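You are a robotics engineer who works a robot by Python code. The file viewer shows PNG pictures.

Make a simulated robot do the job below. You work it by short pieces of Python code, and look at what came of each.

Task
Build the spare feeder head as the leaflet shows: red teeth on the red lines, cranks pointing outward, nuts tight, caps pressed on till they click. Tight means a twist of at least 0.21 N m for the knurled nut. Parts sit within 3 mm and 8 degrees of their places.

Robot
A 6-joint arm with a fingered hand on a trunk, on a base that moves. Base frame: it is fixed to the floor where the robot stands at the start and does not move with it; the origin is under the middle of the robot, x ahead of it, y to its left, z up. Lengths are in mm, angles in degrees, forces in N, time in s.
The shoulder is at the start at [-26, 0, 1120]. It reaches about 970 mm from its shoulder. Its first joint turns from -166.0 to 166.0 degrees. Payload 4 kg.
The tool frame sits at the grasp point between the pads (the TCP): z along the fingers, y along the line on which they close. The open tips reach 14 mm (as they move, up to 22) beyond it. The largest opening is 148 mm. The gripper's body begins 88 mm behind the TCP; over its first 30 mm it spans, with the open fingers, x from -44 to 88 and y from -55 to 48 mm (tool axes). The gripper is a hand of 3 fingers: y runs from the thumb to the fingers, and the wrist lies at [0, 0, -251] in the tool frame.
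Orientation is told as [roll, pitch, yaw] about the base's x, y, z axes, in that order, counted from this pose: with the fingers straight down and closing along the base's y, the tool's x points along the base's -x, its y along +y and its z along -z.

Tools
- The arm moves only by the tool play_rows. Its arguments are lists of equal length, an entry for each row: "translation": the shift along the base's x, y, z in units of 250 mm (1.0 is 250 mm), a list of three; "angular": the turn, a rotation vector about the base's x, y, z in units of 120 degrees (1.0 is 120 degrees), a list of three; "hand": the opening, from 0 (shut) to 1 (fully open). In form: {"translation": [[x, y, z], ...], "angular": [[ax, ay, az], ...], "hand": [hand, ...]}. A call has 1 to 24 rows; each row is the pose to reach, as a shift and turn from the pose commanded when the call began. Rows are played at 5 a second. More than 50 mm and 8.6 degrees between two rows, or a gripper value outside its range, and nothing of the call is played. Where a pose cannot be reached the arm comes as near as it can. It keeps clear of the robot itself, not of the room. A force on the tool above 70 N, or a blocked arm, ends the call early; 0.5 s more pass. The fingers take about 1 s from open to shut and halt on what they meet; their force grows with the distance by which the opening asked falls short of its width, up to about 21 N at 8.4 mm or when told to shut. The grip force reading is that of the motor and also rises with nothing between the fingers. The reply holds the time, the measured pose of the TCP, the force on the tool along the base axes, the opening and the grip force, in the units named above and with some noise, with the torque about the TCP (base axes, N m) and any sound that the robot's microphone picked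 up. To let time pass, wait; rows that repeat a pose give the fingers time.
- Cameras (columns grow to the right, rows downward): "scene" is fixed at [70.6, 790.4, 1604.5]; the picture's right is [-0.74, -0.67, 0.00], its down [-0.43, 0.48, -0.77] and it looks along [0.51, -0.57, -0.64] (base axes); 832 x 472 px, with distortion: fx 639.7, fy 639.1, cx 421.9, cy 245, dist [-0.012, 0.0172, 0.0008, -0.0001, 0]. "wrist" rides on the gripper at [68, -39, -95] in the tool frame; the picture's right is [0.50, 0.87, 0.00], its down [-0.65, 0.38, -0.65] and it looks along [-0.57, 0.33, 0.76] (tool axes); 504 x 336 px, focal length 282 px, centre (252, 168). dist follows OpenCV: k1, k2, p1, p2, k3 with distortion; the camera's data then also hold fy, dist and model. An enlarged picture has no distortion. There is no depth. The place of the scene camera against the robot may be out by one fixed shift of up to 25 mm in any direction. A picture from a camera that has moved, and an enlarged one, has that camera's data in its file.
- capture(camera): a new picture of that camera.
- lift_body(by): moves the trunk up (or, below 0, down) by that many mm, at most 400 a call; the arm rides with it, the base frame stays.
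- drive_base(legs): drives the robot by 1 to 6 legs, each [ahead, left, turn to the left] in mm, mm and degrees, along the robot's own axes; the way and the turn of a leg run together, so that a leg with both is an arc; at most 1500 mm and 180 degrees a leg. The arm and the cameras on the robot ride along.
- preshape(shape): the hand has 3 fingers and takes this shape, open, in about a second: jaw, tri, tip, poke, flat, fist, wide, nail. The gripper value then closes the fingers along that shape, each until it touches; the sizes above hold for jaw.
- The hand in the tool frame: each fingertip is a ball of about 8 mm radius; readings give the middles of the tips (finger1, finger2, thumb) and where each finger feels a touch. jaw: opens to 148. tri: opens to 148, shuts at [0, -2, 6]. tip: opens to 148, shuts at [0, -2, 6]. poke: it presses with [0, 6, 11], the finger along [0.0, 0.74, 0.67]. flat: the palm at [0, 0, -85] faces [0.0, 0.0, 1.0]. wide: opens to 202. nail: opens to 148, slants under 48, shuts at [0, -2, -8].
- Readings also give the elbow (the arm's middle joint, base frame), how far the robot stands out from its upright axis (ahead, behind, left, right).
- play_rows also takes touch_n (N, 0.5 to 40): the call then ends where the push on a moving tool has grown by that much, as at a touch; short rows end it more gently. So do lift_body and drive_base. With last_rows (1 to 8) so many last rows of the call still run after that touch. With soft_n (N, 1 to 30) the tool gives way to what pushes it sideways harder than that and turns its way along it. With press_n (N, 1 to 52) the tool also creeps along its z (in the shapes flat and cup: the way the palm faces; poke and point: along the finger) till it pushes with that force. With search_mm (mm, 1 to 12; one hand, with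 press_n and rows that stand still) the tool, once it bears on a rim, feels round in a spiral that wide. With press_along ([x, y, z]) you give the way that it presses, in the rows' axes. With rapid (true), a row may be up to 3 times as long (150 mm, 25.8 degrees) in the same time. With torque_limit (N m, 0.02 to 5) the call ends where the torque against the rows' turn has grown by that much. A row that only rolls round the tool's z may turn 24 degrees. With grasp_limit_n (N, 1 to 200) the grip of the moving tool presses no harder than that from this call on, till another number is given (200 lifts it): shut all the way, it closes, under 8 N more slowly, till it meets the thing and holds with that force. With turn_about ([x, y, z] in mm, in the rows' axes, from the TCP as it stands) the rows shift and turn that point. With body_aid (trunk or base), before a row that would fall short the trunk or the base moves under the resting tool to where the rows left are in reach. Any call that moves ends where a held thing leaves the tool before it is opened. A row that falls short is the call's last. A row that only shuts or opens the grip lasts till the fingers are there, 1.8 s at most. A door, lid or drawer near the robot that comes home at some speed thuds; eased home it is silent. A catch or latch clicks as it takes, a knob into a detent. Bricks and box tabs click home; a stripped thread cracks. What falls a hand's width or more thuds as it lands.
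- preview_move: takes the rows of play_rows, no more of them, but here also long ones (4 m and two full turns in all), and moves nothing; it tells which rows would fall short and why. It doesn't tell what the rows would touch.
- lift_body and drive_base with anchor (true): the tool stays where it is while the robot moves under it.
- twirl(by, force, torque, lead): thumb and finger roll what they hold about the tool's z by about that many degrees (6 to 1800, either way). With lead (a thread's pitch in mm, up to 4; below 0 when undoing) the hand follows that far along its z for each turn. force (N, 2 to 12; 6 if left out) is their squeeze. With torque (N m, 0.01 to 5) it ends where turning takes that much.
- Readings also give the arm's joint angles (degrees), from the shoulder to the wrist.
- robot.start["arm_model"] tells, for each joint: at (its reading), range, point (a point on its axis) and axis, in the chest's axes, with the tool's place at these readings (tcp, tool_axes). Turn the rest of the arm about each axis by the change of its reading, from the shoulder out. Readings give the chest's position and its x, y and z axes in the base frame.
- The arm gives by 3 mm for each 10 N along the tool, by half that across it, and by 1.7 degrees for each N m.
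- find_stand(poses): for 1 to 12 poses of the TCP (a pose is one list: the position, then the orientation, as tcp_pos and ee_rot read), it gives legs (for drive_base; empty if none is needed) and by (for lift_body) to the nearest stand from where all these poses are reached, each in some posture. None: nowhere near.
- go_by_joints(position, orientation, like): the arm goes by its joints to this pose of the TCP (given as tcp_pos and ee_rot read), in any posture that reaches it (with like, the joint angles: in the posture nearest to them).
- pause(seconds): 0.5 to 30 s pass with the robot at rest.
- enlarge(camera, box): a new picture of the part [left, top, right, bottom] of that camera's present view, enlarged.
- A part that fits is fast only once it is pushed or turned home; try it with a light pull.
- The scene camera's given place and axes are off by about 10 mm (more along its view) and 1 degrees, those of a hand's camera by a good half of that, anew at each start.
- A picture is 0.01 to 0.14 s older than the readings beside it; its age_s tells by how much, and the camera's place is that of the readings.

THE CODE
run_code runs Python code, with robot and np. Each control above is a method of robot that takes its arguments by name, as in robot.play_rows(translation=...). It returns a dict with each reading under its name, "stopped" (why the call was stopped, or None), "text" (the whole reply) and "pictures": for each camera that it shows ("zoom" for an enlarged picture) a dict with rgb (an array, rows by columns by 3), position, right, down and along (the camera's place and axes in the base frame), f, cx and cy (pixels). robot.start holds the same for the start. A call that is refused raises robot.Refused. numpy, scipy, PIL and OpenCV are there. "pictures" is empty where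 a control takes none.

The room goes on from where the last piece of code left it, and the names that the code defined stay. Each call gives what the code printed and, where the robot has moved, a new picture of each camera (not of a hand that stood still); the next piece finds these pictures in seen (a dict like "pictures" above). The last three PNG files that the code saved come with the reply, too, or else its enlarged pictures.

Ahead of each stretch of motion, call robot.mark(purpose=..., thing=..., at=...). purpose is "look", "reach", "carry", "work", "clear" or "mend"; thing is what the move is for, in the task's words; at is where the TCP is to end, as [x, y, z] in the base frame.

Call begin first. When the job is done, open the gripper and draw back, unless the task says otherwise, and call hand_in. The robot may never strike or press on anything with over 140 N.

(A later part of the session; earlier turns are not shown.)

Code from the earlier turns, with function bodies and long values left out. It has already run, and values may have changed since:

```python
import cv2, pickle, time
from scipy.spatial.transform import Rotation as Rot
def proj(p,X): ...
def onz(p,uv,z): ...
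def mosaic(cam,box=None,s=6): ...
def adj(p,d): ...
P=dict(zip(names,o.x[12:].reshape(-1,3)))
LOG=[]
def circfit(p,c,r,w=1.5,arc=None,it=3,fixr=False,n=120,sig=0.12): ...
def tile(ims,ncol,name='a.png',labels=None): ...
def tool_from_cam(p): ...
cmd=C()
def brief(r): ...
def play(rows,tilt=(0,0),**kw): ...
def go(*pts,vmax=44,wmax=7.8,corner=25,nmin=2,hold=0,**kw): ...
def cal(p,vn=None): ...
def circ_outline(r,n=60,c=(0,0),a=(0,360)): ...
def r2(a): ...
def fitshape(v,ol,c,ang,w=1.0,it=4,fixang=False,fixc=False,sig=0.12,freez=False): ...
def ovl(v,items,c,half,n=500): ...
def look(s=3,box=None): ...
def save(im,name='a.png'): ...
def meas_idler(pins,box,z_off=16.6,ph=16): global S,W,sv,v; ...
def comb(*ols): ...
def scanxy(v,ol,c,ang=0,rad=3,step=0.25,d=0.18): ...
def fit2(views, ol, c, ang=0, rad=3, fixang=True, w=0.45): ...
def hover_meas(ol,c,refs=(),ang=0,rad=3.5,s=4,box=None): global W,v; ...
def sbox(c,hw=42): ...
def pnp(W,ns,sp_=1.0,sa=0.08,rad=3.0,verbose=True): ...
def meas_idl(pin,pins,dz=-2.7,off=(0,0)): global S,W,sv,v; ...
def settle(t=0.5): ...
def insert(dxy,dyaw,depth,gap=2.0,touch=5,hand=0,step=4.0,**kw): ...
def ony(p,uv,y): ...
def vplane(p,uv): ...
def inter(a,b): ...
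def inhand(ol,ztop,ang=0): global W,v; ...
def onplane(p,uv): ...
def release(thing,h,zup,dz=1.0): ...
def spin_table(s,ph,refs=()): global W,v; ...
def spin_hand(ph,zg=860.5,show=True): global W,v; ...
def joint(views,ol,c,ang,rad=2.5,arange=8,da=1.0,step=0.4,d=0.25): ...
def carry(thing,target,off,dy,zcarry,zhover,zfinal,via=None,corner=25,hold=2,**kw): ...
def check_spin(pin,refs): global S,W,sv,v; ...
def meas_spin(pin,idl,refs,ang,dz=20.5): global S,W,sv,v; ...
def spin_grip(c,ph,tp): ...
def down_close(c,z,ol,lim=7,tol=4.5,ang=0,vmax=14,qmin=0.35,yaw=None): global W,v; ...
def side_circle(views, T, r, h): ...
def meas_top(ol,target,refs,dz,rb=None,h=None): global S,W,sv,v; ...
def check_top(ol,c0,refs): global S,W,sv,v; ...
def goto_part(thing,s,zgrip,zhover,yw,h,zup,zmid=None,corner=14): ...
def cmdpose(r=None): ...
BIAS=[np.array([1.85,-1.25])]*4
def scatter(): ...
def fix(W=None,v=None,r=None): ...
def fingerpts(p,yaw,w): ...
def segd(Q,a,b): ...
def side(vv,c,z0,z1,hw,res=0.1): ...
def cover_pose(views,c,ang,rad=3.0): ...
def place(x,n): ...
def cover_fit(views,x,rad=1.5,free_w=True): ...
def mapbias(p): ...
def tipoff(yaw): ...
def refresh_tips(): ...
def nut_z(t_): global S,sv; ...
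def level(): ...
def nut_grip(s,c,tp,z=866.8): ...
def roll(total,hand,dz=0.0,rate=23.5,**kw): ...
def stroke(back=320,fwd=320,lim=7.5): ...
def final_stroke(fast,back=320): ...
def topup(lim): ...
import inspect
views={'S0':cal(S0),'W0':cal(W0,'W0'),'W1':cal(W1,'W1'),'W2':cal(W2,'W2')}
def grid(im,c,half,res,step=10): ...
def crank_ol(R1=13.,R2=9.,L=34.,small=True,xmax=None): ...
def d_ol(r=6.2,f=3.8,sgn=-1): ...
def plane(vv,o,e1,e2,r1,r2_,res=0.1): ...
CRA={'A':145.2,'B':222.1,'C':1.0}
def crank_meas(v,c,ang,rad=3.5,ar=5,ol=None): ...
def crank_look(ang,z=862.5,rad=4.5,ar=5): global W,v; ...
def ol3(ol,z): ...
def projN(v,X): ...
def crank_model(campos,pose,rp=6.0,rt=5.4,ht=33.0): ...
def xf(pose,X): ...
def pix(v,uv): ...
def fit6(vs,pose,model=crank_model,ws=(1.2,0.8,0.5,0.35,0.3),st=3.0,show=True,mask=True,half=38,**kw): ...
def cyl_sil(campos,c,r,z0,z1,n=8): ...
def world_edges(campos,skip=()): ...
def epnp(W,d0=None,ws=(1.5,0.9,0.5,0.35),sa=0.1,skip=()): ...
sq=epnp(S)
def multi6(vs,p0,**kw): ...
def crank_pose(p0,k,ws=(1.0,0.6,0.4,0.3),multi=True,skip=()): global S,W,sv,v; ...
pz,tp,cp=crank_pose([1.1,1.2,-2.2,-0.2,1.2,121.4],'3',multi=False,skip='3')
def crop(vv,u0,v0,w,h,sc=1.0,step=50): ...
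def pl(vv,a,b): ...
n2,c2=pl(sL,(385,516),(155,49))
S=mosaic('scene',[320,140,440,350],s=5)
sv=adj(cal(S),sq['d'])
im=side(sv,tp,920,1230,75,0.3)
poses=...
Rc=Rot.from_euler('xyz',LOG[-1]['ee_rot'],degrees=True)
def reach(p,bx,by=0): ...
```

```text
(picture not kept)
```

```python
lv=np.array(level())
release('second crank',0.32,985); print(cmd.p,cmd.yaw)
yC=CRA['C']-7+30; dy=yC-cmd.yaw
robot.mark(purpose='reach',thing='third crank',at=[857.5,179.6,866.0]); p=cmd.p.copy()
tl=r2(dy)@lv+[2.0,0]
r=go((p[0],p[1],987,cmd.yaw,0.32),(737,148,965,yC,0.38),corner=12,tilt=tuple(tl))
if not r['stopped']:
    r=robot.drive_base(legs=[[120,0,0]]); brief(r); print(r['text'])
    fix(); print(cmd.p,cmd.yaw)
    W=look(4); v=cal(W); f_=crank_meas(v,P['crC'],CRA['C'],rad=6); tp,e=tool_from_cam(W); print(f_,tp,e)
    save(cv2.resize(W['rgb'],(1008,672),interpolation=cv2.INTER_AREA))
```

```text
t 431.9 tcp [508.3, 364.6, 927.7] [-1.9, 2.1, -97.1] F [-0.3, 0.4, -0.4] M [0.02, -0.02, 0.0] w 48.5 g 0.0 tips [[27.5, 16.3, 6.2], [-26.9, 16.0, 6.3], [0.2, -32.5, 5.8]] | mean force: [0.02, -0.1, 0.35] ; joints allow a turn about the tool's z of: [120.0, -220.0]
[510.8  362.84 928.08] -97.0624619985089
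t 436.1 tcp [734.0, 150.4, 964.2] [1.9, -0.6, 24.3] F [-0.3, -0.4, -0.8] M [0.03, 0.02, 0.02] w 54.5 g 0.2 tips [[29.3, 17.0, 5.4], [-31.2, 17.8, 6.4], [0.1, -36.3, 6.3]] | joints allow a turn about the tool's z of: [270.0, -60.0]
t 437.7 tcp [859.1, 150.4, 964.4] [1.9, -0.6, 24.3] F [-0.1, -0.4, 0.3] M [0.02, 0.02, -0.03] w 54.5 g 0.1 tips [[29.3, 17.0, 5.4], [-31.2, 17.8, 6.4], [0.1, -36.3, 6.3]] | 
time_s: 437.7
tcp_pos: [859.1, 150.4, 964.4]
ee_rot: [1.9, -0.6, 24.3]
contact_force: [-0.1, -0.4, 0.3]
wrist_torque: [0.02, 0.02, -0.03]
width: 54.5
grasp_force: 0.1
shape: tip
fingertips: [[29.3, 17.0, 5.4], [-31.2, 17.8, 6.4], [0.1, -36.3, 6.3]]
joint angles: [-10.7, 36.5, 0.0, 76.9, 0.5, 58.6, -104.0]
elbow: [553.7, 79.5, 1362.2]
trunk travel left (down, up): [-270.0, 47.0]
robot x, y, heading: [289.1, 32.5, -0.2]
stands out: [618.0, 281.0, 352.0, 260.0]
chest position: [236.0, 32.6, 1124.5]
chest axes: [[0.9904, 0.0008, -0.1381], [-0.0008, 1.0, 0.0], [0.1381, 0.0001, 0.9904]]
[858.74 149.86 963.64] 24.278880714658982
(array([858.32, 186.83, 862.5 ]), np.float64(0.8273695598600272), np.float64(0.7933333333333333), np.float64(-0.033779111145434124), np.float64(1.0000000390848207)) [860.81 151.56 963.41] [ 1.84 -0.6  24.26]
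at 438 s; pictures: scene, wrist, a.png
```

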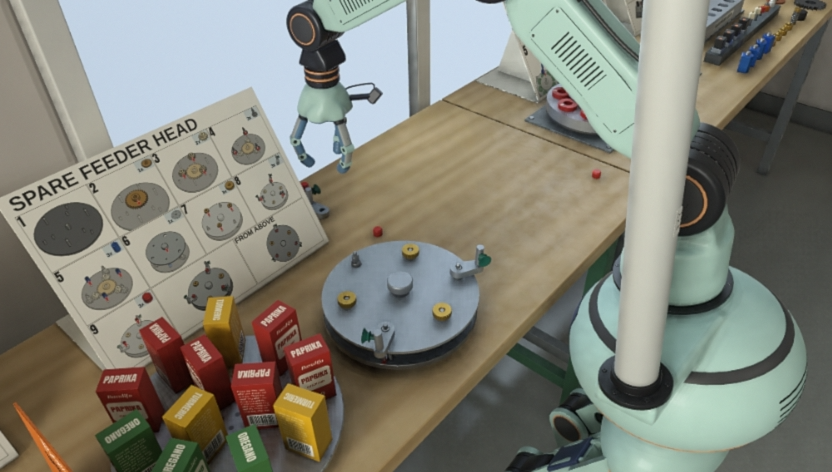

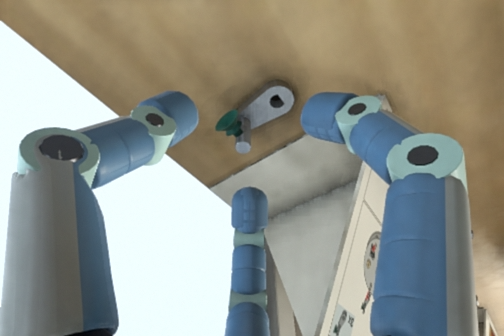

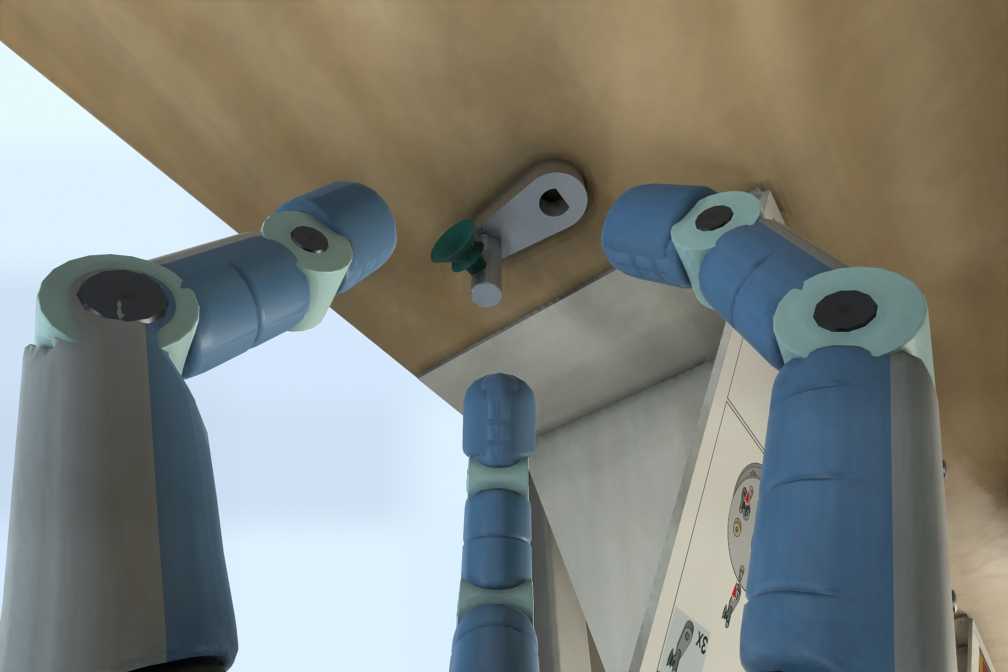

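```python
n3,c3=pl(v,(2*728,2*330),(2*640,2*670))
for z in (900,980,1050):
    print(z,np.linalg.solve(np.array([n3[:2],n2[:2]]),[c3-n3[2]*z,c2-n2[2]*z]))
p=cmd.p+[-1.7,30.0,-46]
r=go((*p,cmd.yaw,0.38),vmax=16,hold=1)
W=look(4); v=cal(W); f_=crank_meas(v,f_[0],CRA['C'],rad=4); tp,e=tool_from_cam(W); print(f_,tp,e,cmdpose())
S=mosaic('scene',[250,60,390,240],s=4)
tile([cv2.resize(W['rgb'],(1008,672),interpolation=cv2.INTER_AREA),S['rgb']],2)
```

```text
900 [812.26 234.98]
980 [857.35 235.61]
1050 [896.81 236.16]
t 439.3 tcp [859.3, 179.0, 919.1] [1.9, -0.7, 24.3] F [0.8, 0.0, -0.6] M [0.01, 0.0, 0.03] w 54.5 g 0.0 tips [[29.3, 17.0, 5.4], [-31.2, 17.8, 6.4], [0.1, -36.3, 6.3]] | joints allow a turn about the tool's z of: [270.0, -70.0]
(array([858.38, 187.15, 862.5 ]), np.float64(0.9299611380340473), np.float64(0.8266666666666667), np.float64(-0.04576337430561148), np.float64(1.000000088543135)) [859.5  181.04 918.32] [ 1.82 -0.61 24.38] [857.26 180.53 918.24]
at 439 s; pictures: scene, wrist
```

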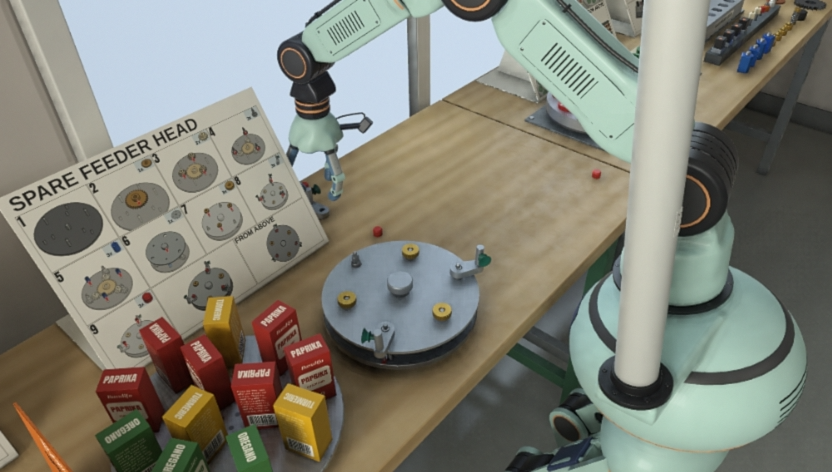

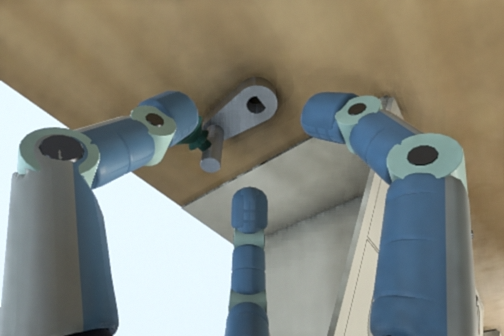

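```python
p=cmd.p+[-0.5,1.0,-51.5]
r=go((*p,cmd.yaw,0.38),vmax=9,hold=1,touch_n=5)
f_,tp,e=crank_look(CRA['C'],rad=8)
pp,im=fit6([v],[*f_[0],0,0,f_[1]],rt=5.7,show=False,st=0.2); print('top - tool',pp[:3]-tp)
```

```text
t 442.1 tcp [857.3, 181.2, 866.2] [1.9, -0.7, 24.3] F [-0.1, 0.3, 0.3] M [0.01, -0.05, 0.0] w 54.5 g 0.1 tips [[29.3, 17.0, 5.4], [-31.2, 17.8, 6.4], [0.1, -36.3, 6.3]] | joints allow a turn about the tool's z of: [270.0, -70.0]
tool [858.64 182.21 866.57] [ 1.82 -0.65 24.32] hole-tool [ 0.92  4.67 -4.07] in crank frame [0.99 4.65] ang 0.92 q 0.81 off -0.04
pose [859.61 186.93 862.43   0.11   0.15   0.99] sd [0.03 0.05 0.07 0.06 0.08 0.06] n 210 inl 187
top - tool [ 0.97  4.72 -4.14]
at 442 s; pictures: scene, wrist, a.png
```

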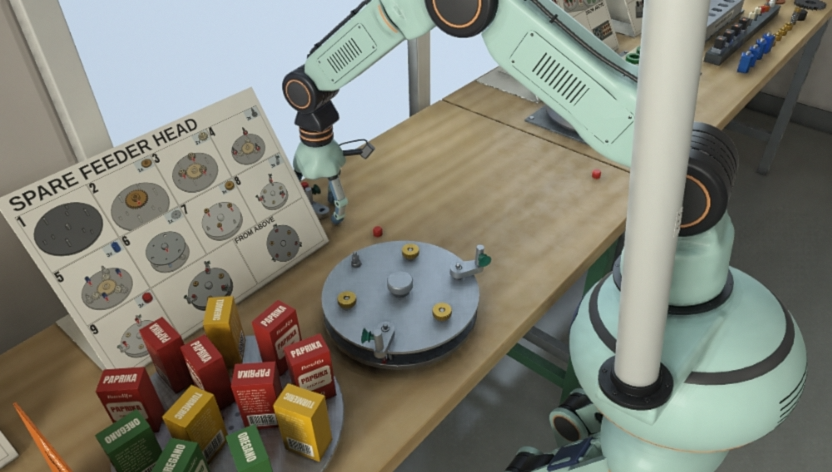

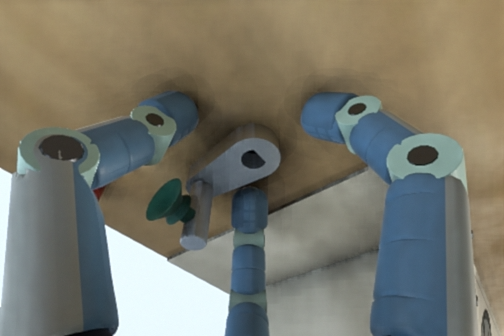

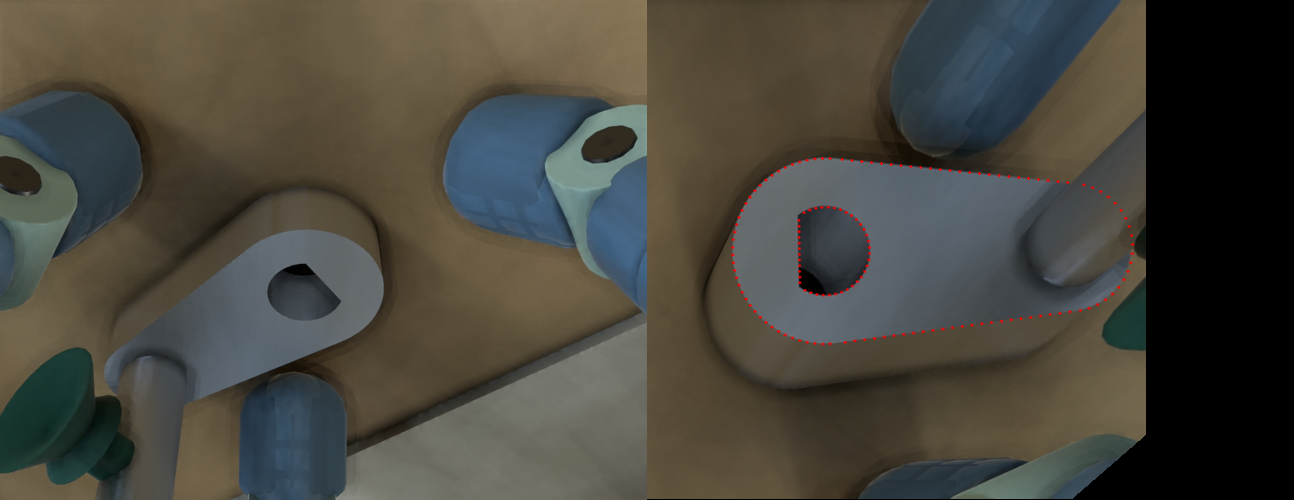

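```python
p=cmd.p+[0,0,-0.7]
r=play([(*p,cmd.yaw,0.33),(*p,cmd.yaw,0.0)],grasp_limit_n=7)
f_,tp,e=crank_look(CRA['C'],rad=6,ar=15)
pp,im=fit6([v],[*f_[0],0,0,f_[1]],rt=5.7,show=False,st=1); print('top - tool',pp[:3]-tp)
```

```text
t 444.3 tcp [856.5, 181.4, 865.5] [1.9, -0.7, 24.3] F [0.4, -0.2, 0.1] M [0.0, -0.02, 0.0] w 26.1 g 7.1 tips [[15.8, 10.4, 5.2], [-16.4, 10.1, 4.9], [-0.8, -21.4, 5.8]] | touch: [[12.0, 6.8, 5.4], [-13.5, 5.6, 4.9], [-1.0, -15.9, 5.9]] ; joints allow a turn about the tool's z of: [270.0, -70.0]
tool [858.74 182.77 865.14] [ 1.67 -0.64 24.3 ] hole-tool [-0.88 -2.25 -2.64] in crank frame [-0.95 -2.23] ang 1.68 q 0.45 off -0.03
pose [858.1  180.63 862.02   2.31   1.23   2.45] sd [0.03 0.05 0.08 0.07 0.08 0.07] n 158 inl 129
top - tool [-0.64 -2.14 -3.12]
at 444 s; pictures: scene, wrist, a.png
```

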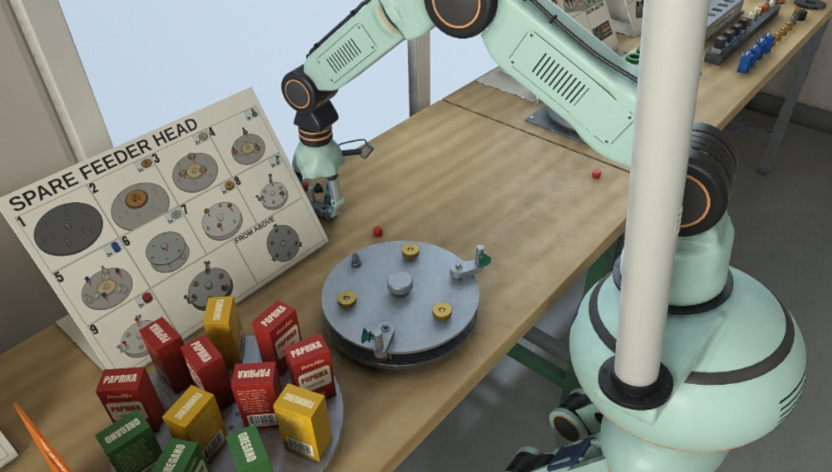

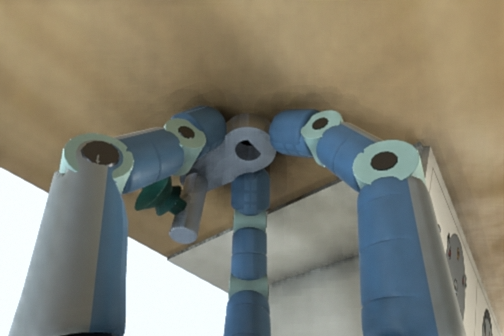

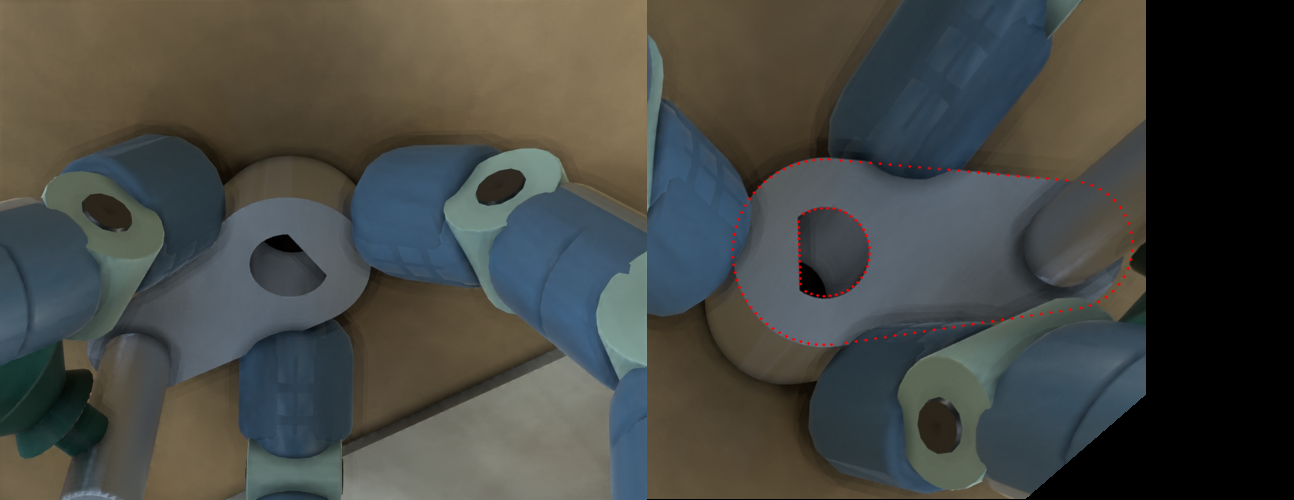

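```python
lv=np.array(level()); cp=cmdpose(); cmd.p=cp+[1.9,-2.0,-0.6]; print(cmd.p,cmd.yaw,lv)
dy=0.9-2.1; off=np.array([-0.7,-2.1]); t=P['S2'][:2]-off; yw=cmd.yaw+dy; p=cmd.p.copy()
robot.mark(purpose='carry',thing='third crank',at=[float(t[0]),float(t[1]),928.0])
r=go((p[0],p[1]-2,876,cmd.yaw,0),(845,158,905,cmd.yaw,0),(745,175,956,yw,0),(t[0],t[1],955,yw,0),(t[0],t[1],952.7,yw,0),vmax=30,corner=14,hold=2,grasp_limit_n=12,tilt=tuple(lv+[0,-2.8]))
LASTD=[np.array([0.5,-2.0,0,0,0,0])]
W=look(4); vq=epnp(W,LASTD[0],ws=(3,2,1.2,0.6,0.35)); LASTD=[vq['d']]
pz,tp,cp=crank_pose([off[0],off[1],-3.1,0,0,1],'2')
```

```text
[858.63 179.29 865.37] 24.278880714658982 [-1.9  -0.13]
t 447.5 tcp [656.4, 287.4, 955.6] [-1.0, -2.6, 23.2] F [0.1, 0.0, -0.2] M [0.01, 0.03, -0.02] w 26.2 g 11.9 tips [[16.3, 8.5, 5.1], [-15.9, 9.1, 5.1], [-0.8, -21.4, 5.8]] | touch: [[10.9, 5.9, 4.7], [-13.8, 3.7, 5.5], [-0.6, -15.7, 6.0]] ; joints allow a turn about the tool's z of: [240.0, -100.0]
epnp [-0.92 -2.99 -1.56  0.22 -0.05  0.23] n 120 inl 105
epnp [-0.93 -2.99 -1.56  0.22 -0.05  0.23] n 121 inl 102
236 [657.41 283.36 951.95   0.62  -1.42   1.2 ]
235 [657.41 283.36 951.95   0.62  -1.43   1.19]
234 [657.41 283.37 951.95   0.62  -1.42   1.19]
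232 [657.39 283.37 951.95   0.71  -1.22   1.31]
tool [657.67 285.6  953.99] [-1.18 -2.56 23.09] top-tool [-0.27 -2.23 -2.04] bottom [657.7  283.49 939.96] need(bottom) [-0.1  -0.91] need(top) [ 0.2  -0.78] tool-cmd [ 1.09 -1.51  0.69] mean bias [ 1.73 -1.65]
at 448 s; pictures: scene, wrist, a.png
```

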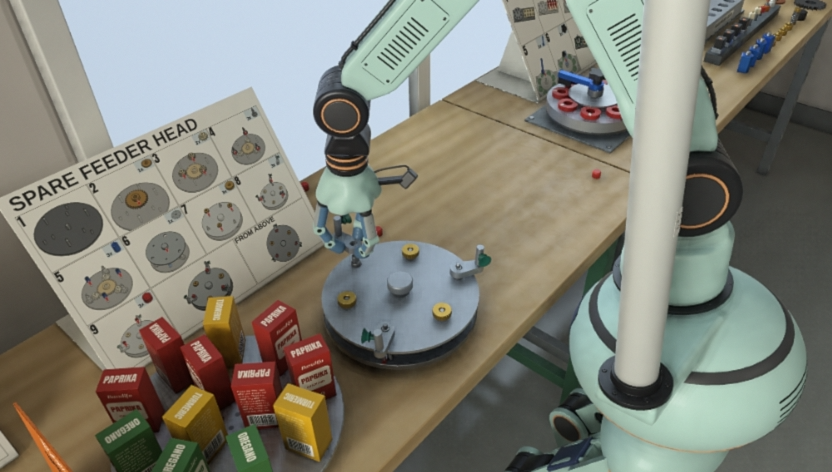

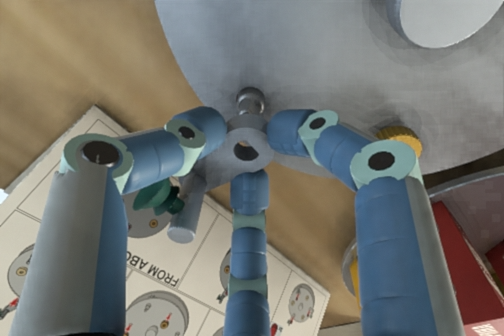

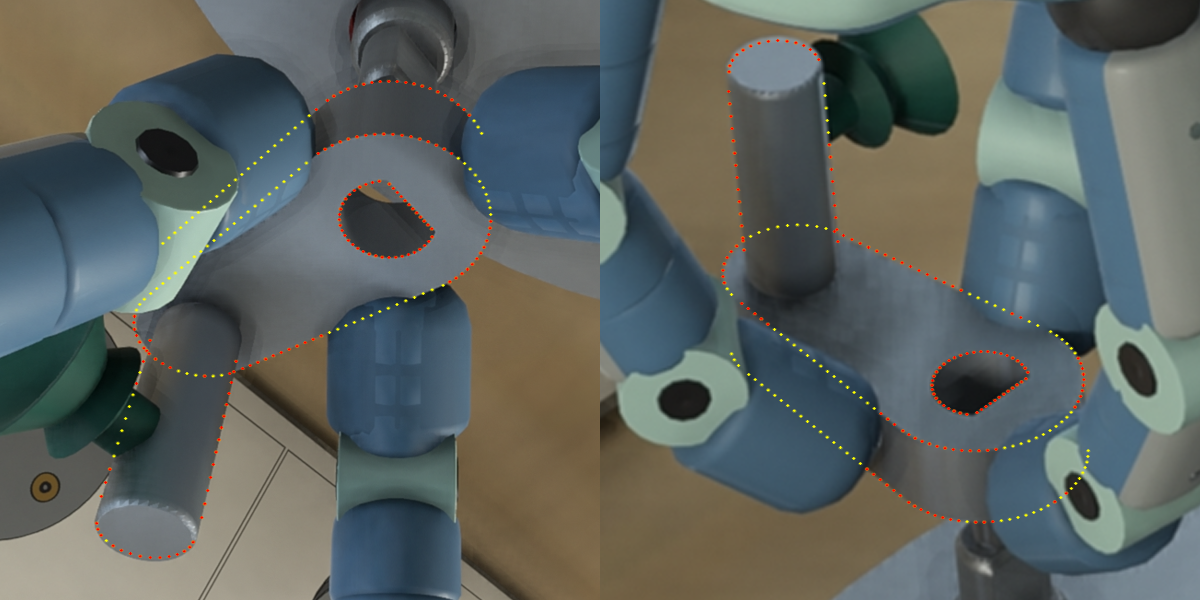

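```python
BIAS.append(np.array([1.09,-1.51]))
r=play([(*(cmd.p+[-0.4,-0.8,-d]),cmd.yaw,0) for d in (1.5,4,6.5,9.5,12.5,15,17.5,20.5,23.5,26,28.3)],touch_n=4)
pz,tp,cp=crank_pose([-0.3,-2.2,-2.1,0.6,-1.4,1.2],'2',multi=False,skip='2')
```

```text
t 450.4 tcp [657.2, 286.1, 928.5] [-1.0, -2.6, 23.2] F [-1.4, 0.4, 1.3] M [0.0, 0.04, -0.02] w 26.1 g 12.5 tips [[15.8, 8.0, 5.2], [-17.9, 9.1, 5.1], [-0.8, -21.4, 5.8]] | touch: [[12.3, 4.1, 4.7], [-14.5, 4.0, 5.3], [-0.9, -16.5, 5.8]] ; joints allow a turn about the tool's z of: [240.0, -100.0] ; stopped in row 11: the force on the tool changed by as much as was asked; the commanded pose now lies on the row's line, as far along as the tool got
epnp [-0.22 -1.84 -0.84  0.15 -0.12  0.11] n 82 inl 79
213 [657.95 282.16 925.83   0.92  -0.94   0.63]
tool [657.78 284.71 927.84] [-1.13 -2.49 23.14] top-tool [ 0.17 -2.55 -2.01] bottom [658.14 282.35 913.83] need(bottom) [-0.54  0.23] need(top) [-0.34  0.42] tool-cmd [ 1.96 -1.28  0.22] mean bias [ 1.67 -1.64]
at 451 s; pictures: scene, wrist, a.png
```

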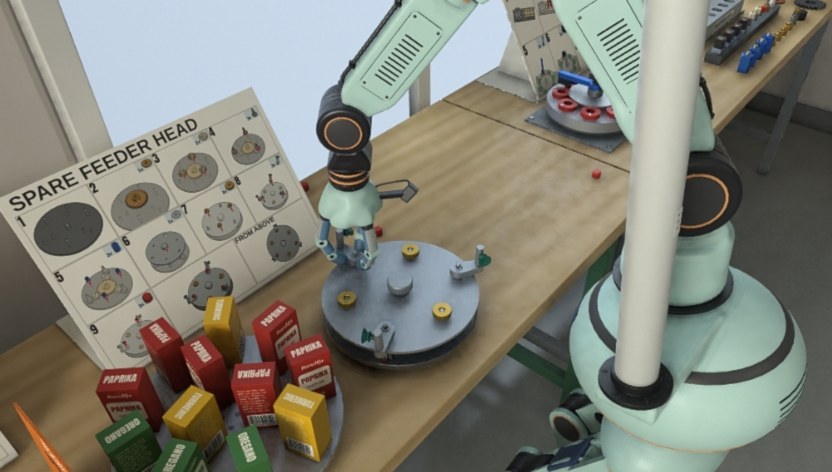

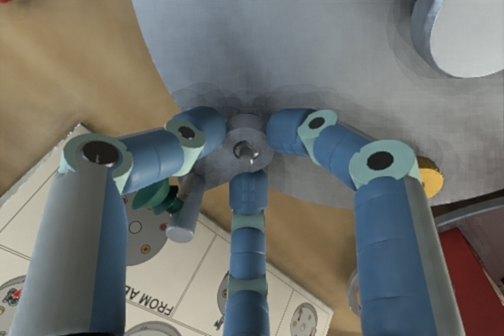

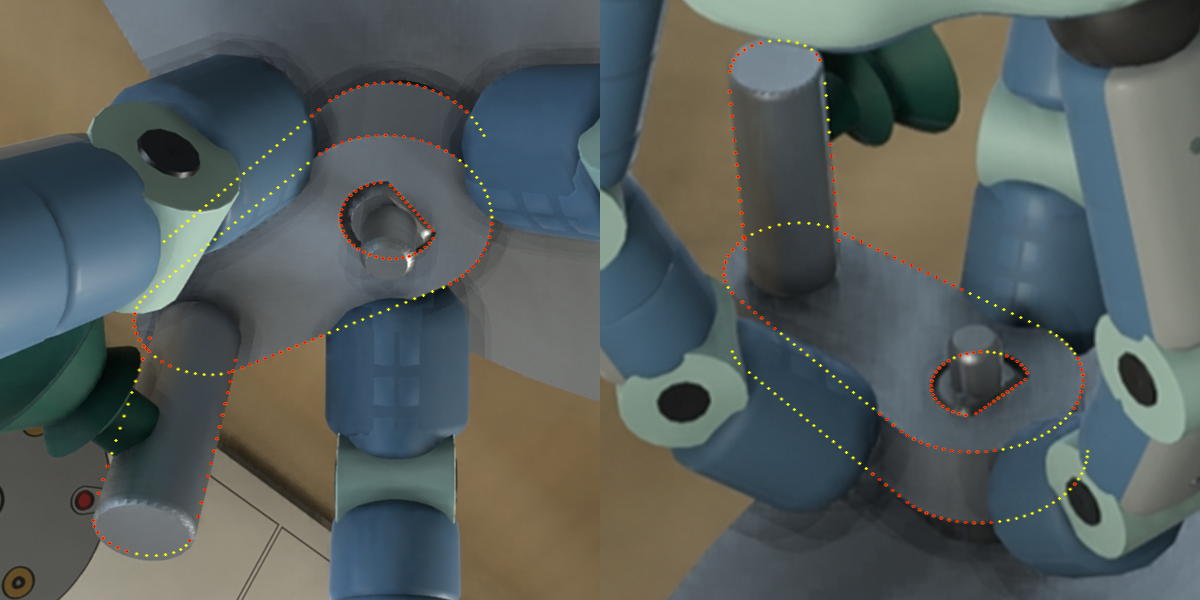

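```python
S=mosaic('scene',[355,210,400,255]); sB=adj(cal(S),sq['d'])
ims=[side(views['W2'],P['capA'],845,875,15,0.07),side(views['S0'],P['capA'],845,875,15,0.07),side(sB,P['capB'],845,875,15,0.07)]
for k,n in (('W0','capA'),('W1','capB'),('W1','capC')):
    ims.append(ovl(views[k],[],P[n],15,428)); print(k,n,circfit(views[k],P[n],7.5,w=1.2))
tile(ims,3)
```

```text
tan elev 0.6736848529048072
tan elev 0.639510650585497
tan elev 0.80222821390142
W0 capA (array([ 526.43, -271.77,  863.69]), np.float64(7.065095894435796), np.float64(0.6))
W1 capB (array([736.27, 158.06, 863.69]), np.float64(7.035733253265163), np.float64(0.575))
W1 capC (array([949.87, 151.8 , 863.69]), np.float64(7.0806741069654295), np.float64(0.7))
at 451 s; pictures: a.png
```

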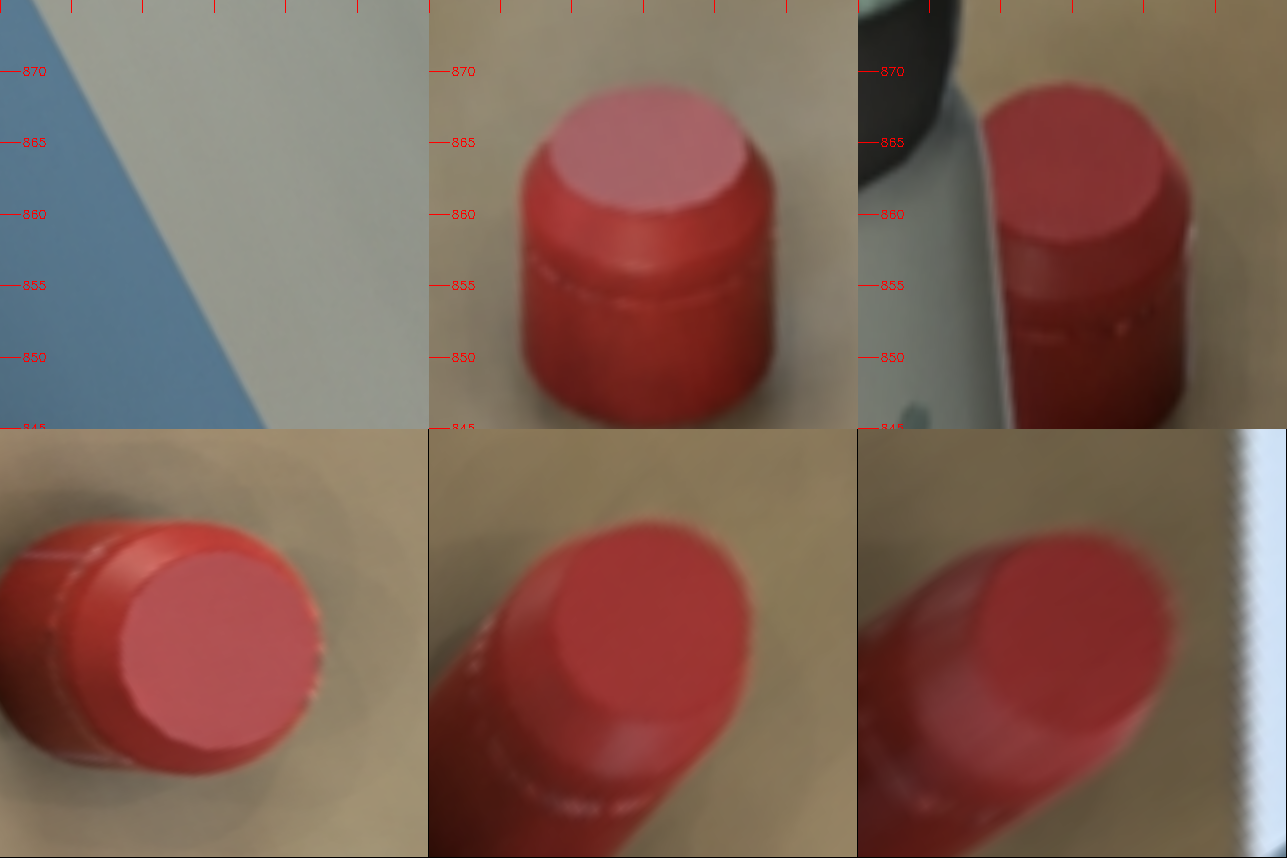

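```python
CAPT=circ_outline(7.0,48)
def cap_model(campos,pose,**kw):
    R=Rot.from_rotvec(np.radians([pose[3],pose[4],0])).as_matrix()@Rot.from_euler('z',pose[5],degrees=True).as_matrix(); c=R.T@(campos-pose[:3])
    A=[ol3(CAPT,0)]
    for z in (-3,-14):
        b=ol3(circ_outline(9.0,60),z); k=np.sum((c-b[0])*b[2],1)>5; A.append(tuple(x[k] for x in b))
    A+=cyl_sil(c,np.zeros(3),9.0,-13,-4,10)
    return [np.vstack([a[i] for a in A]) for i in range(2)]
P['capA']=np.array([526.0,-271.8,864.5]); P['capB']=np.array([735.7,157.3,864.5]); P['capC']=np.array([948.9,151.1,864.5])
def cap_see(c,rad=4.0,box=None,s=4):
    global W,v
    W=look(s,box); v=cal(W); tp,e=tool_from_cam(W); cc,_=scanxy(v,CAPT,np.array(c,float),0,rad); f_=fitshape(v,CAPT,cc,0,w=0.45,fixang=True,sig=0.08)
    pp,im=fit6([v],[*f_[0],0,0,0],model=cap_model,show=False,st=0.5,half=25,ws=(0.6,0.4,0.3),mask=False)
    print('cap',f_[0],'q',round(f_[2],2),'off',round(f_[3],2),'tool',tp,e,'cap-tool',f_[0]-tp,'fit6-tool',pp[:3]-tp); save(im[0]); return f_[0],pp,tp
lv=np.array(level())
release('third crank',0.32,985); print(cmd.p,cmd.yaw)
s=P['capB']; robot.mark(purpose='reach',thing='red cap',at=[float(s[0]),float(s[1]),865.5]); p=cmd.p.copy()
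r=go((p[0],p[1],987,cmd.yaw,0.32),(s[0],s[1],972,24,0.24),(s[0],s[1],895,24,0.22),corner=14,hold=1,tilt=tuple(lv))
c_,pp,tp=cap_see(s,6); print(cmdpose(),cmd.p)
```

```text
t 451.6 tcp [657.4, 285.9, 928.2] [-1.0, -2.6, 23.2] F [0.6, -0.2, 0.0] M [-0.03, 0.02, 0.03] w 48.4 g 0.1 tips [[27.7, 15.2, 4.8], [-27.2, 14.9, 5.9], [-0.3, -32.0, 6.0]] | mean force: [-0.52, 0.27, 0.51] ; joints allow a turn about the tool's z of: [240.0, -100.0]
[657.47 284.71 926.89] 23.17565513105731
t 453.7 tcp [735.8, 158.4, 895.6] [0.0, -0.3, 24.3] F [-0.3, -0.1, 1.1] M [0.0, 0.0, -0.02] w 32.9 g 0.0 tips [[20.6, 12.4, 5.7], [-20.9, 12.6, 5.7], [0.1, -24.6, 5.6]] | joints allow a turn about the tool's z of: [270.0, -70.0]
pose [735.43 157.99 862.74   1.24  -0.53  -1.32] sd [ 0.12  0.16  0.33  0.15  0.15 19.73] n 122 inl 102
cap [734.83 157.13 864.5 ] q 0.83 off -0.1 tool [736.13 157.44 894.74] [-0.12 -0.27 24.19] cap-tool [ -1.31  -0.31 -30.24] fit6-tool [ -0.7    0.55 -31.99]
[734.77 158.24 895.33] [735.7 157.3 895. ]
at 454 s; pictures: scene, wrist, a.png
```

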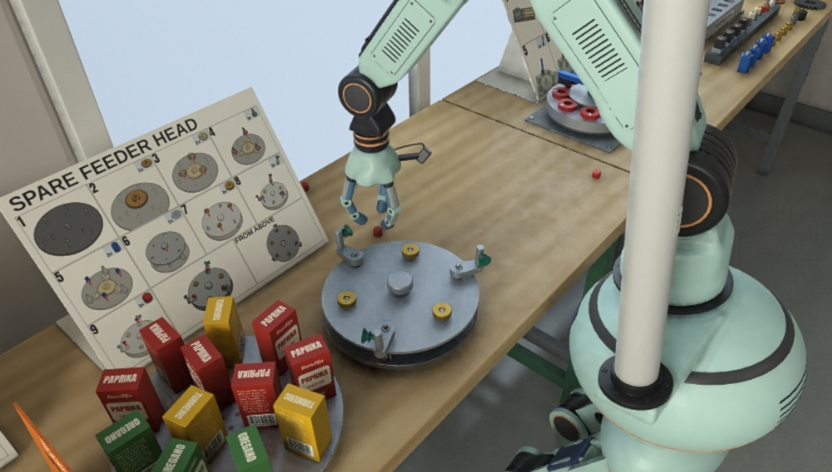

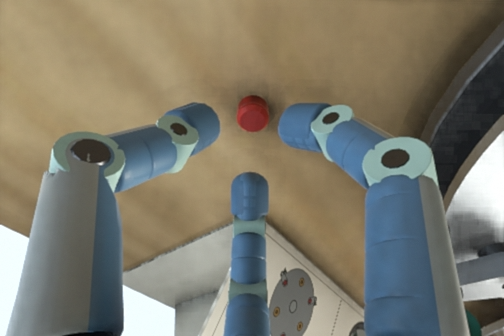

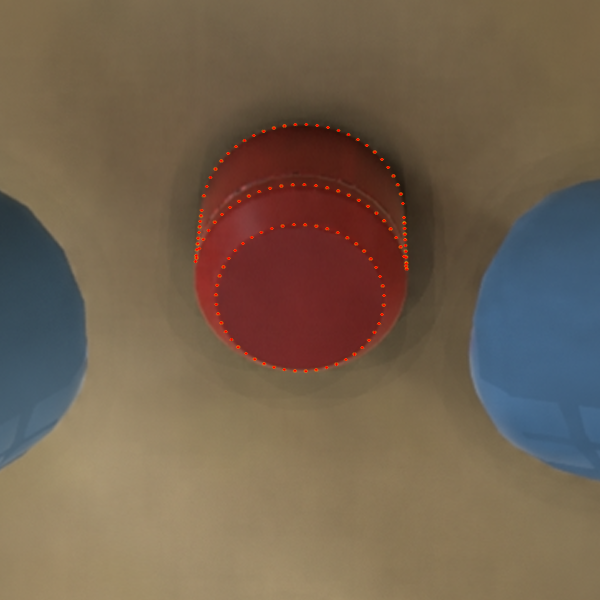

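```python
def cap_grip(dxy,dz,c):
    p=cmd.p+[dxy[0],dxy[1],dz]
    r=go((*p,cmd.yaw,0.22),vmax=12,hold=1)
    c_,pp,tp=cap_see(c,4,[170,70,340,220],5); d=(c_-tp)[:2]
    if np.linalg.norm(d)>4 or not(864.6<tp[2]<869): print('NOT CLOSED'); return None
    zerr=0.5*(tp[2]+r['tcp_pos'][2])-865.7
    if np.linalg.norm(d)>2.3 or zerr>1.0:
        p=cmd.p+[*(0.6*d),-max(0,zerr)*0.8]; r=play([(*p,cmd.yaw,cmd.hand),(*p,cmd.yaw,0.0)],grasp_limit_n=7)
    else: r=play([(*cmd.p,cmd.yaw,0.0)],grasp_limit_n=7)
    return cap_see([tp[0],tp[1],864.5],4,[170,70,340,220],5)
g=cap_grip((-0.7,-0.4),-29.4,c_)
```

```text
t 455.0 tcp [735.5, 157.6, 866.3] [0.0, -0.5, 24.2] F [0.3, 0.2, 0.2] M [-0.02, -0.01, 0.01] w 32.9 g 0.1 tips [[20.6, 12.4, 5.7], [-20.9, 12.6, 5.7], [0.1, -24.6, 5.6]] | joints allow a turn about the tool's z of: [270.0, -70.0]
pose [735.49 160.29 863.89   0.22   0.06  -0.25] sd [ 0.1   0.13  0.22  0.17  0.16 19.99] n 122 inl 91
cap [735.17 159.86 864.5 ] q 0.92 off -0.04 tool [734.95 159.17 867.61] [-0.12 -0.33 24.17] cap-tool [ 0.22  0.69 -3.11] fit6-tool [ 0.54  1.12 -3.72]
t 456.6 tcp [734.5, 158.2, 863.7] [0.0, -0.5, 24.2] F [-0.4, -0.4, 0.5] M [-0.04, 0.0, 0.01] w 14.8 g 7.2 tips [[13.3, 6.8, 5.1], [-11.5, 6.6, 5.6], [-0.1, -15.1, 5.6]] | touch: [[7.9, 3.7, 4.7], [-7.0, 4.3, 4.7], [-0.3, -10.3, 5.9]] ; joints allow a turn about the tool's z of: [270.0, -70.0]
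pose [736.61 157.79 864.03   3.96   2.96  -9.56] sd [ 0.08  0.1   0.16  0.18  0.23 25.42] n 115 inl 65
cap [736.28 157.53 864.5 ] q 0.5 off 0.09 tool [735.8  158.32 865.29] [-0.16 -0.25 24.14] cap-tool [ 0.47 -0.79 -0.79] fit6-tool [ 0.8  -0.53 -1.26]
at 457 s; pictures: scene, wrist, a.png
```

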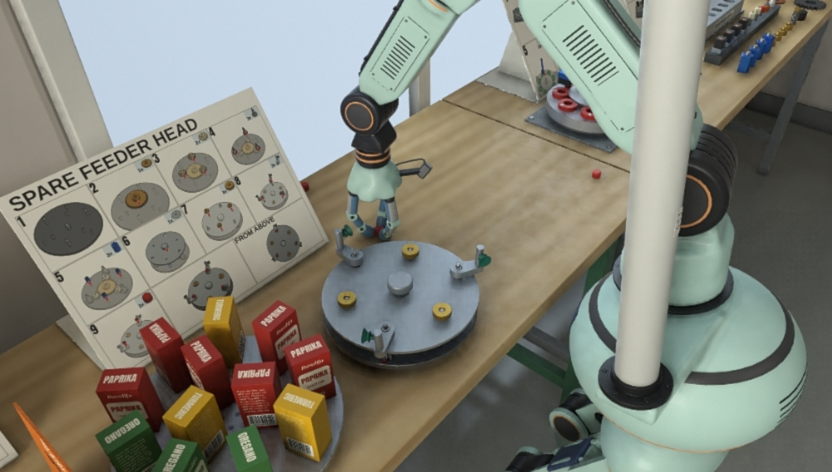

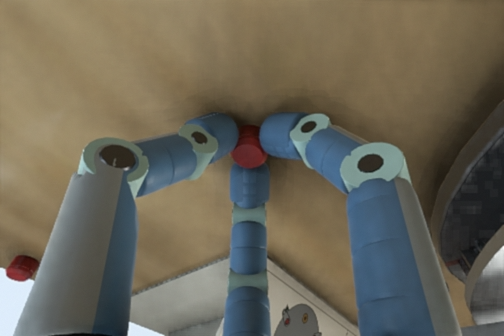

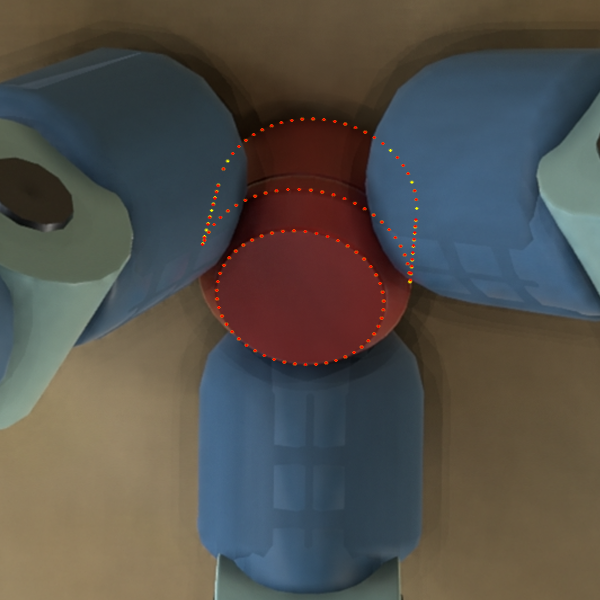

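```python
def cap_model(campos,pose,r=8.9,rt=6.95,**kw):
    R=Rot.from_rotvec(np.radians([pose[3],pose[4],0])).as_matrix()@Rot.from_euler('z',pose[5],degrees=True).as_matrix(); c=R.T@(campos-pose[:3])
    A=[ol3(circ_outline(rt,48),0)]
    for z in (-14,):
        b=ol3(circ_outline(r,72),z); k=np.sum((c-b[0])*b[2],1)>5; A.append(tuple(x[k] for x in b))
    A+=cyl_sil(c,np.zeros(3),r,-13,-4,10)
    return [np.vstack([a[i] for a in A]) for i in range(2)]
def capmask(I):
    a,b=I[:,0],I[:,-1]; red=lambda c:c[:,0]>1.7*c[:,1]; blue=lambda c:(c[:,2]>c[:,0]*1.45+3)
    return (red(a)|red(b))&~blue(a)&~blue(b)
src=inspect.getsource(fit6).replace("            O.append(","            if model is not crank_model: ok&=capmask(I)\n            O.append(").replace("def fit6(","def fit6c(")
exec(src)
c_,pp,tp=g
pq,im=fit6c([v],pp,model=cap_model,show=False,st=5,half=16,ws=(0.6,0.4,0.3),mask=False)
S=mosaic('scene',sbox(tp,40)); sv=adj(cal(S),sq['d'])
tile([im[0],cv2.resize(S['rgb'],None,fx=600/S['rgb'].shape[0],fy=600/S['rgb'].shape[0],interpolation=cv2.INTER_CUBIC)],2)
```

```text
pose [735.88 156.86 865.58   4.23   2.45  -9.76] sd [ 0.11  0.15  0.26  0.21  0.31 20.  ] n 56 inl 48
at 457 s; pictures: a.png
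```

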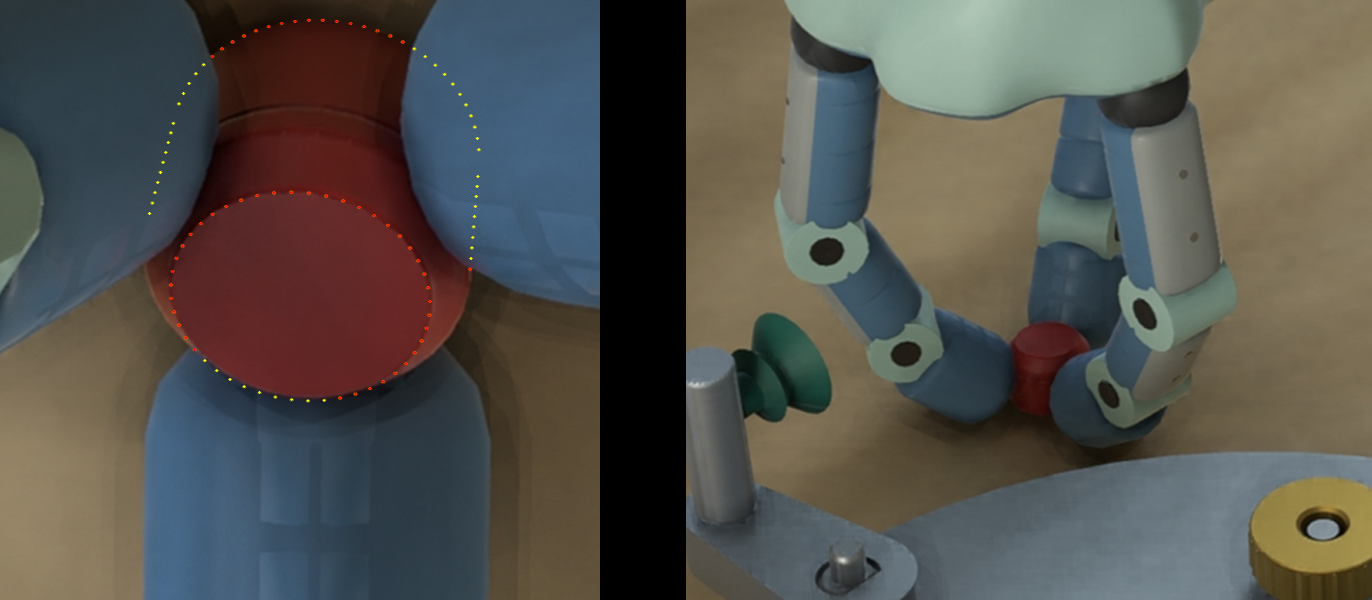

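```python
def cap_pose(p0,k,skip='123'):
    global W,S,v,sv
    import io,contextlib
    W=look(4); v=epnp(W,LASTD[0],ws=(2.5,1.5,0.9,0.5,0.35),skip=skip); LASTD[0]=v['d']; tp,e=tool_from_cam(W); tp=tp+v['d'][:3]
    S=mosaic('scene',sbox(tp-[0,0,8],45)); sv=adj(cal(S),sq['d'])
    cc,_=scanxy(v,CAPT,tp+p0[:3],0,2.5); res=[]
    for dz in (-1,0,1):
        for t1,t2 in ((0,0),(2.5,0),(-2.5,0),(0,2.5),(0,-2.5)):
            buf=io.StringIO()
            with contextlib.redirect_stdout(buf):
                p_,im=fit6c([v,sv],[*onz(v,proj(v,cc),cc[2]+dz),p0[3]+t1,p0[4]+t2,0],model=cap_model,show=False,st=5,half=20,ws=(0.9,0.6,0.4,0.3),mask=False)
            res.append((int(buf.getvalue().split()[-1]),p_,im))
    res.sort(key=lambda x:-x[0])
    for x in res[:3]: print(x[0],np.round(x[1][:5],2))
    p_=res[0][1]; tile(res[0][2],2); b=xf(p_,np.array([[0,0,-14.]]))[0]; cp=cmdpose()
    print('tool',tp,e,'top-tool',p_[:3]-tp,'bottom',b,'need(bottom)',(P['S'+k]-b)[:2],'need(top)',(P['S'+k]-p_[:3])[:2],'tool-cmd',tp-cp,'mean bias',np.mean(BIAS,0)); return p_,tp,cp
lv=np.array(level()); cp=cmdpose(); cmd.p=cp+[1.6,-1.45,0]; print(cmd.p,cmd.yaw,lv)
off=np.array([0.1,-1.3])
r=carry('red cap',P['S2'],off,0,980,951.5,939,corner=14,grasp_limit_n=10,tilt=(-4.0,-2.4))
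pz,tp,cp=cap_pose(np.array([off[0],off[1],0,0,0]),'2')
```

```text
[735.77 157.55 865.04] 24.0 [-0.08  0.38]
t 459.1 tcp [655.1, 284.8, 952.0] [-4.5, -0.7, 24.2] F [0.6, -0.2, -0.2] M [-0.02, 0.03, -0.03] w 14.7 g 10.2 tips [[11.8, 7.4, 5.4], [-11.5, 6.6, 5.6], [0.5, -15.9, 5.4]] | touch: [[8.3, 3.0, 5.2], [-7.1, 4.4, 4.9], [0.8, -9.3, 6.3]] ; joints allow a turn about the tool's z of: [240.0, -100.0]
epnp [ 0.8  -2.08 -2.4   0.3  -0.09  0.11] n 94 inl 89
99 [657.43 282.6  950.97   1.41   1.88]
96 [657.42 282.61 950.97   1.39   1.86]
93 [657.41 282.62 950.98   1.32   1.84]
tool [657.13 283.34 950.2 ] [-4.58 -0.59 24.09] top-tool [ 0.31 -0.74  0.77] bottom [656.97 282.95 936.98] need(bottom) [ 0.64 -0.36] need(top) [ 0.18 -0.02] tool-cmd [ 1.24 -2.04 -1.74] mean bias [ 1.67 -1.64]
at 459 s; pictures: scene, wrist, a.png
```

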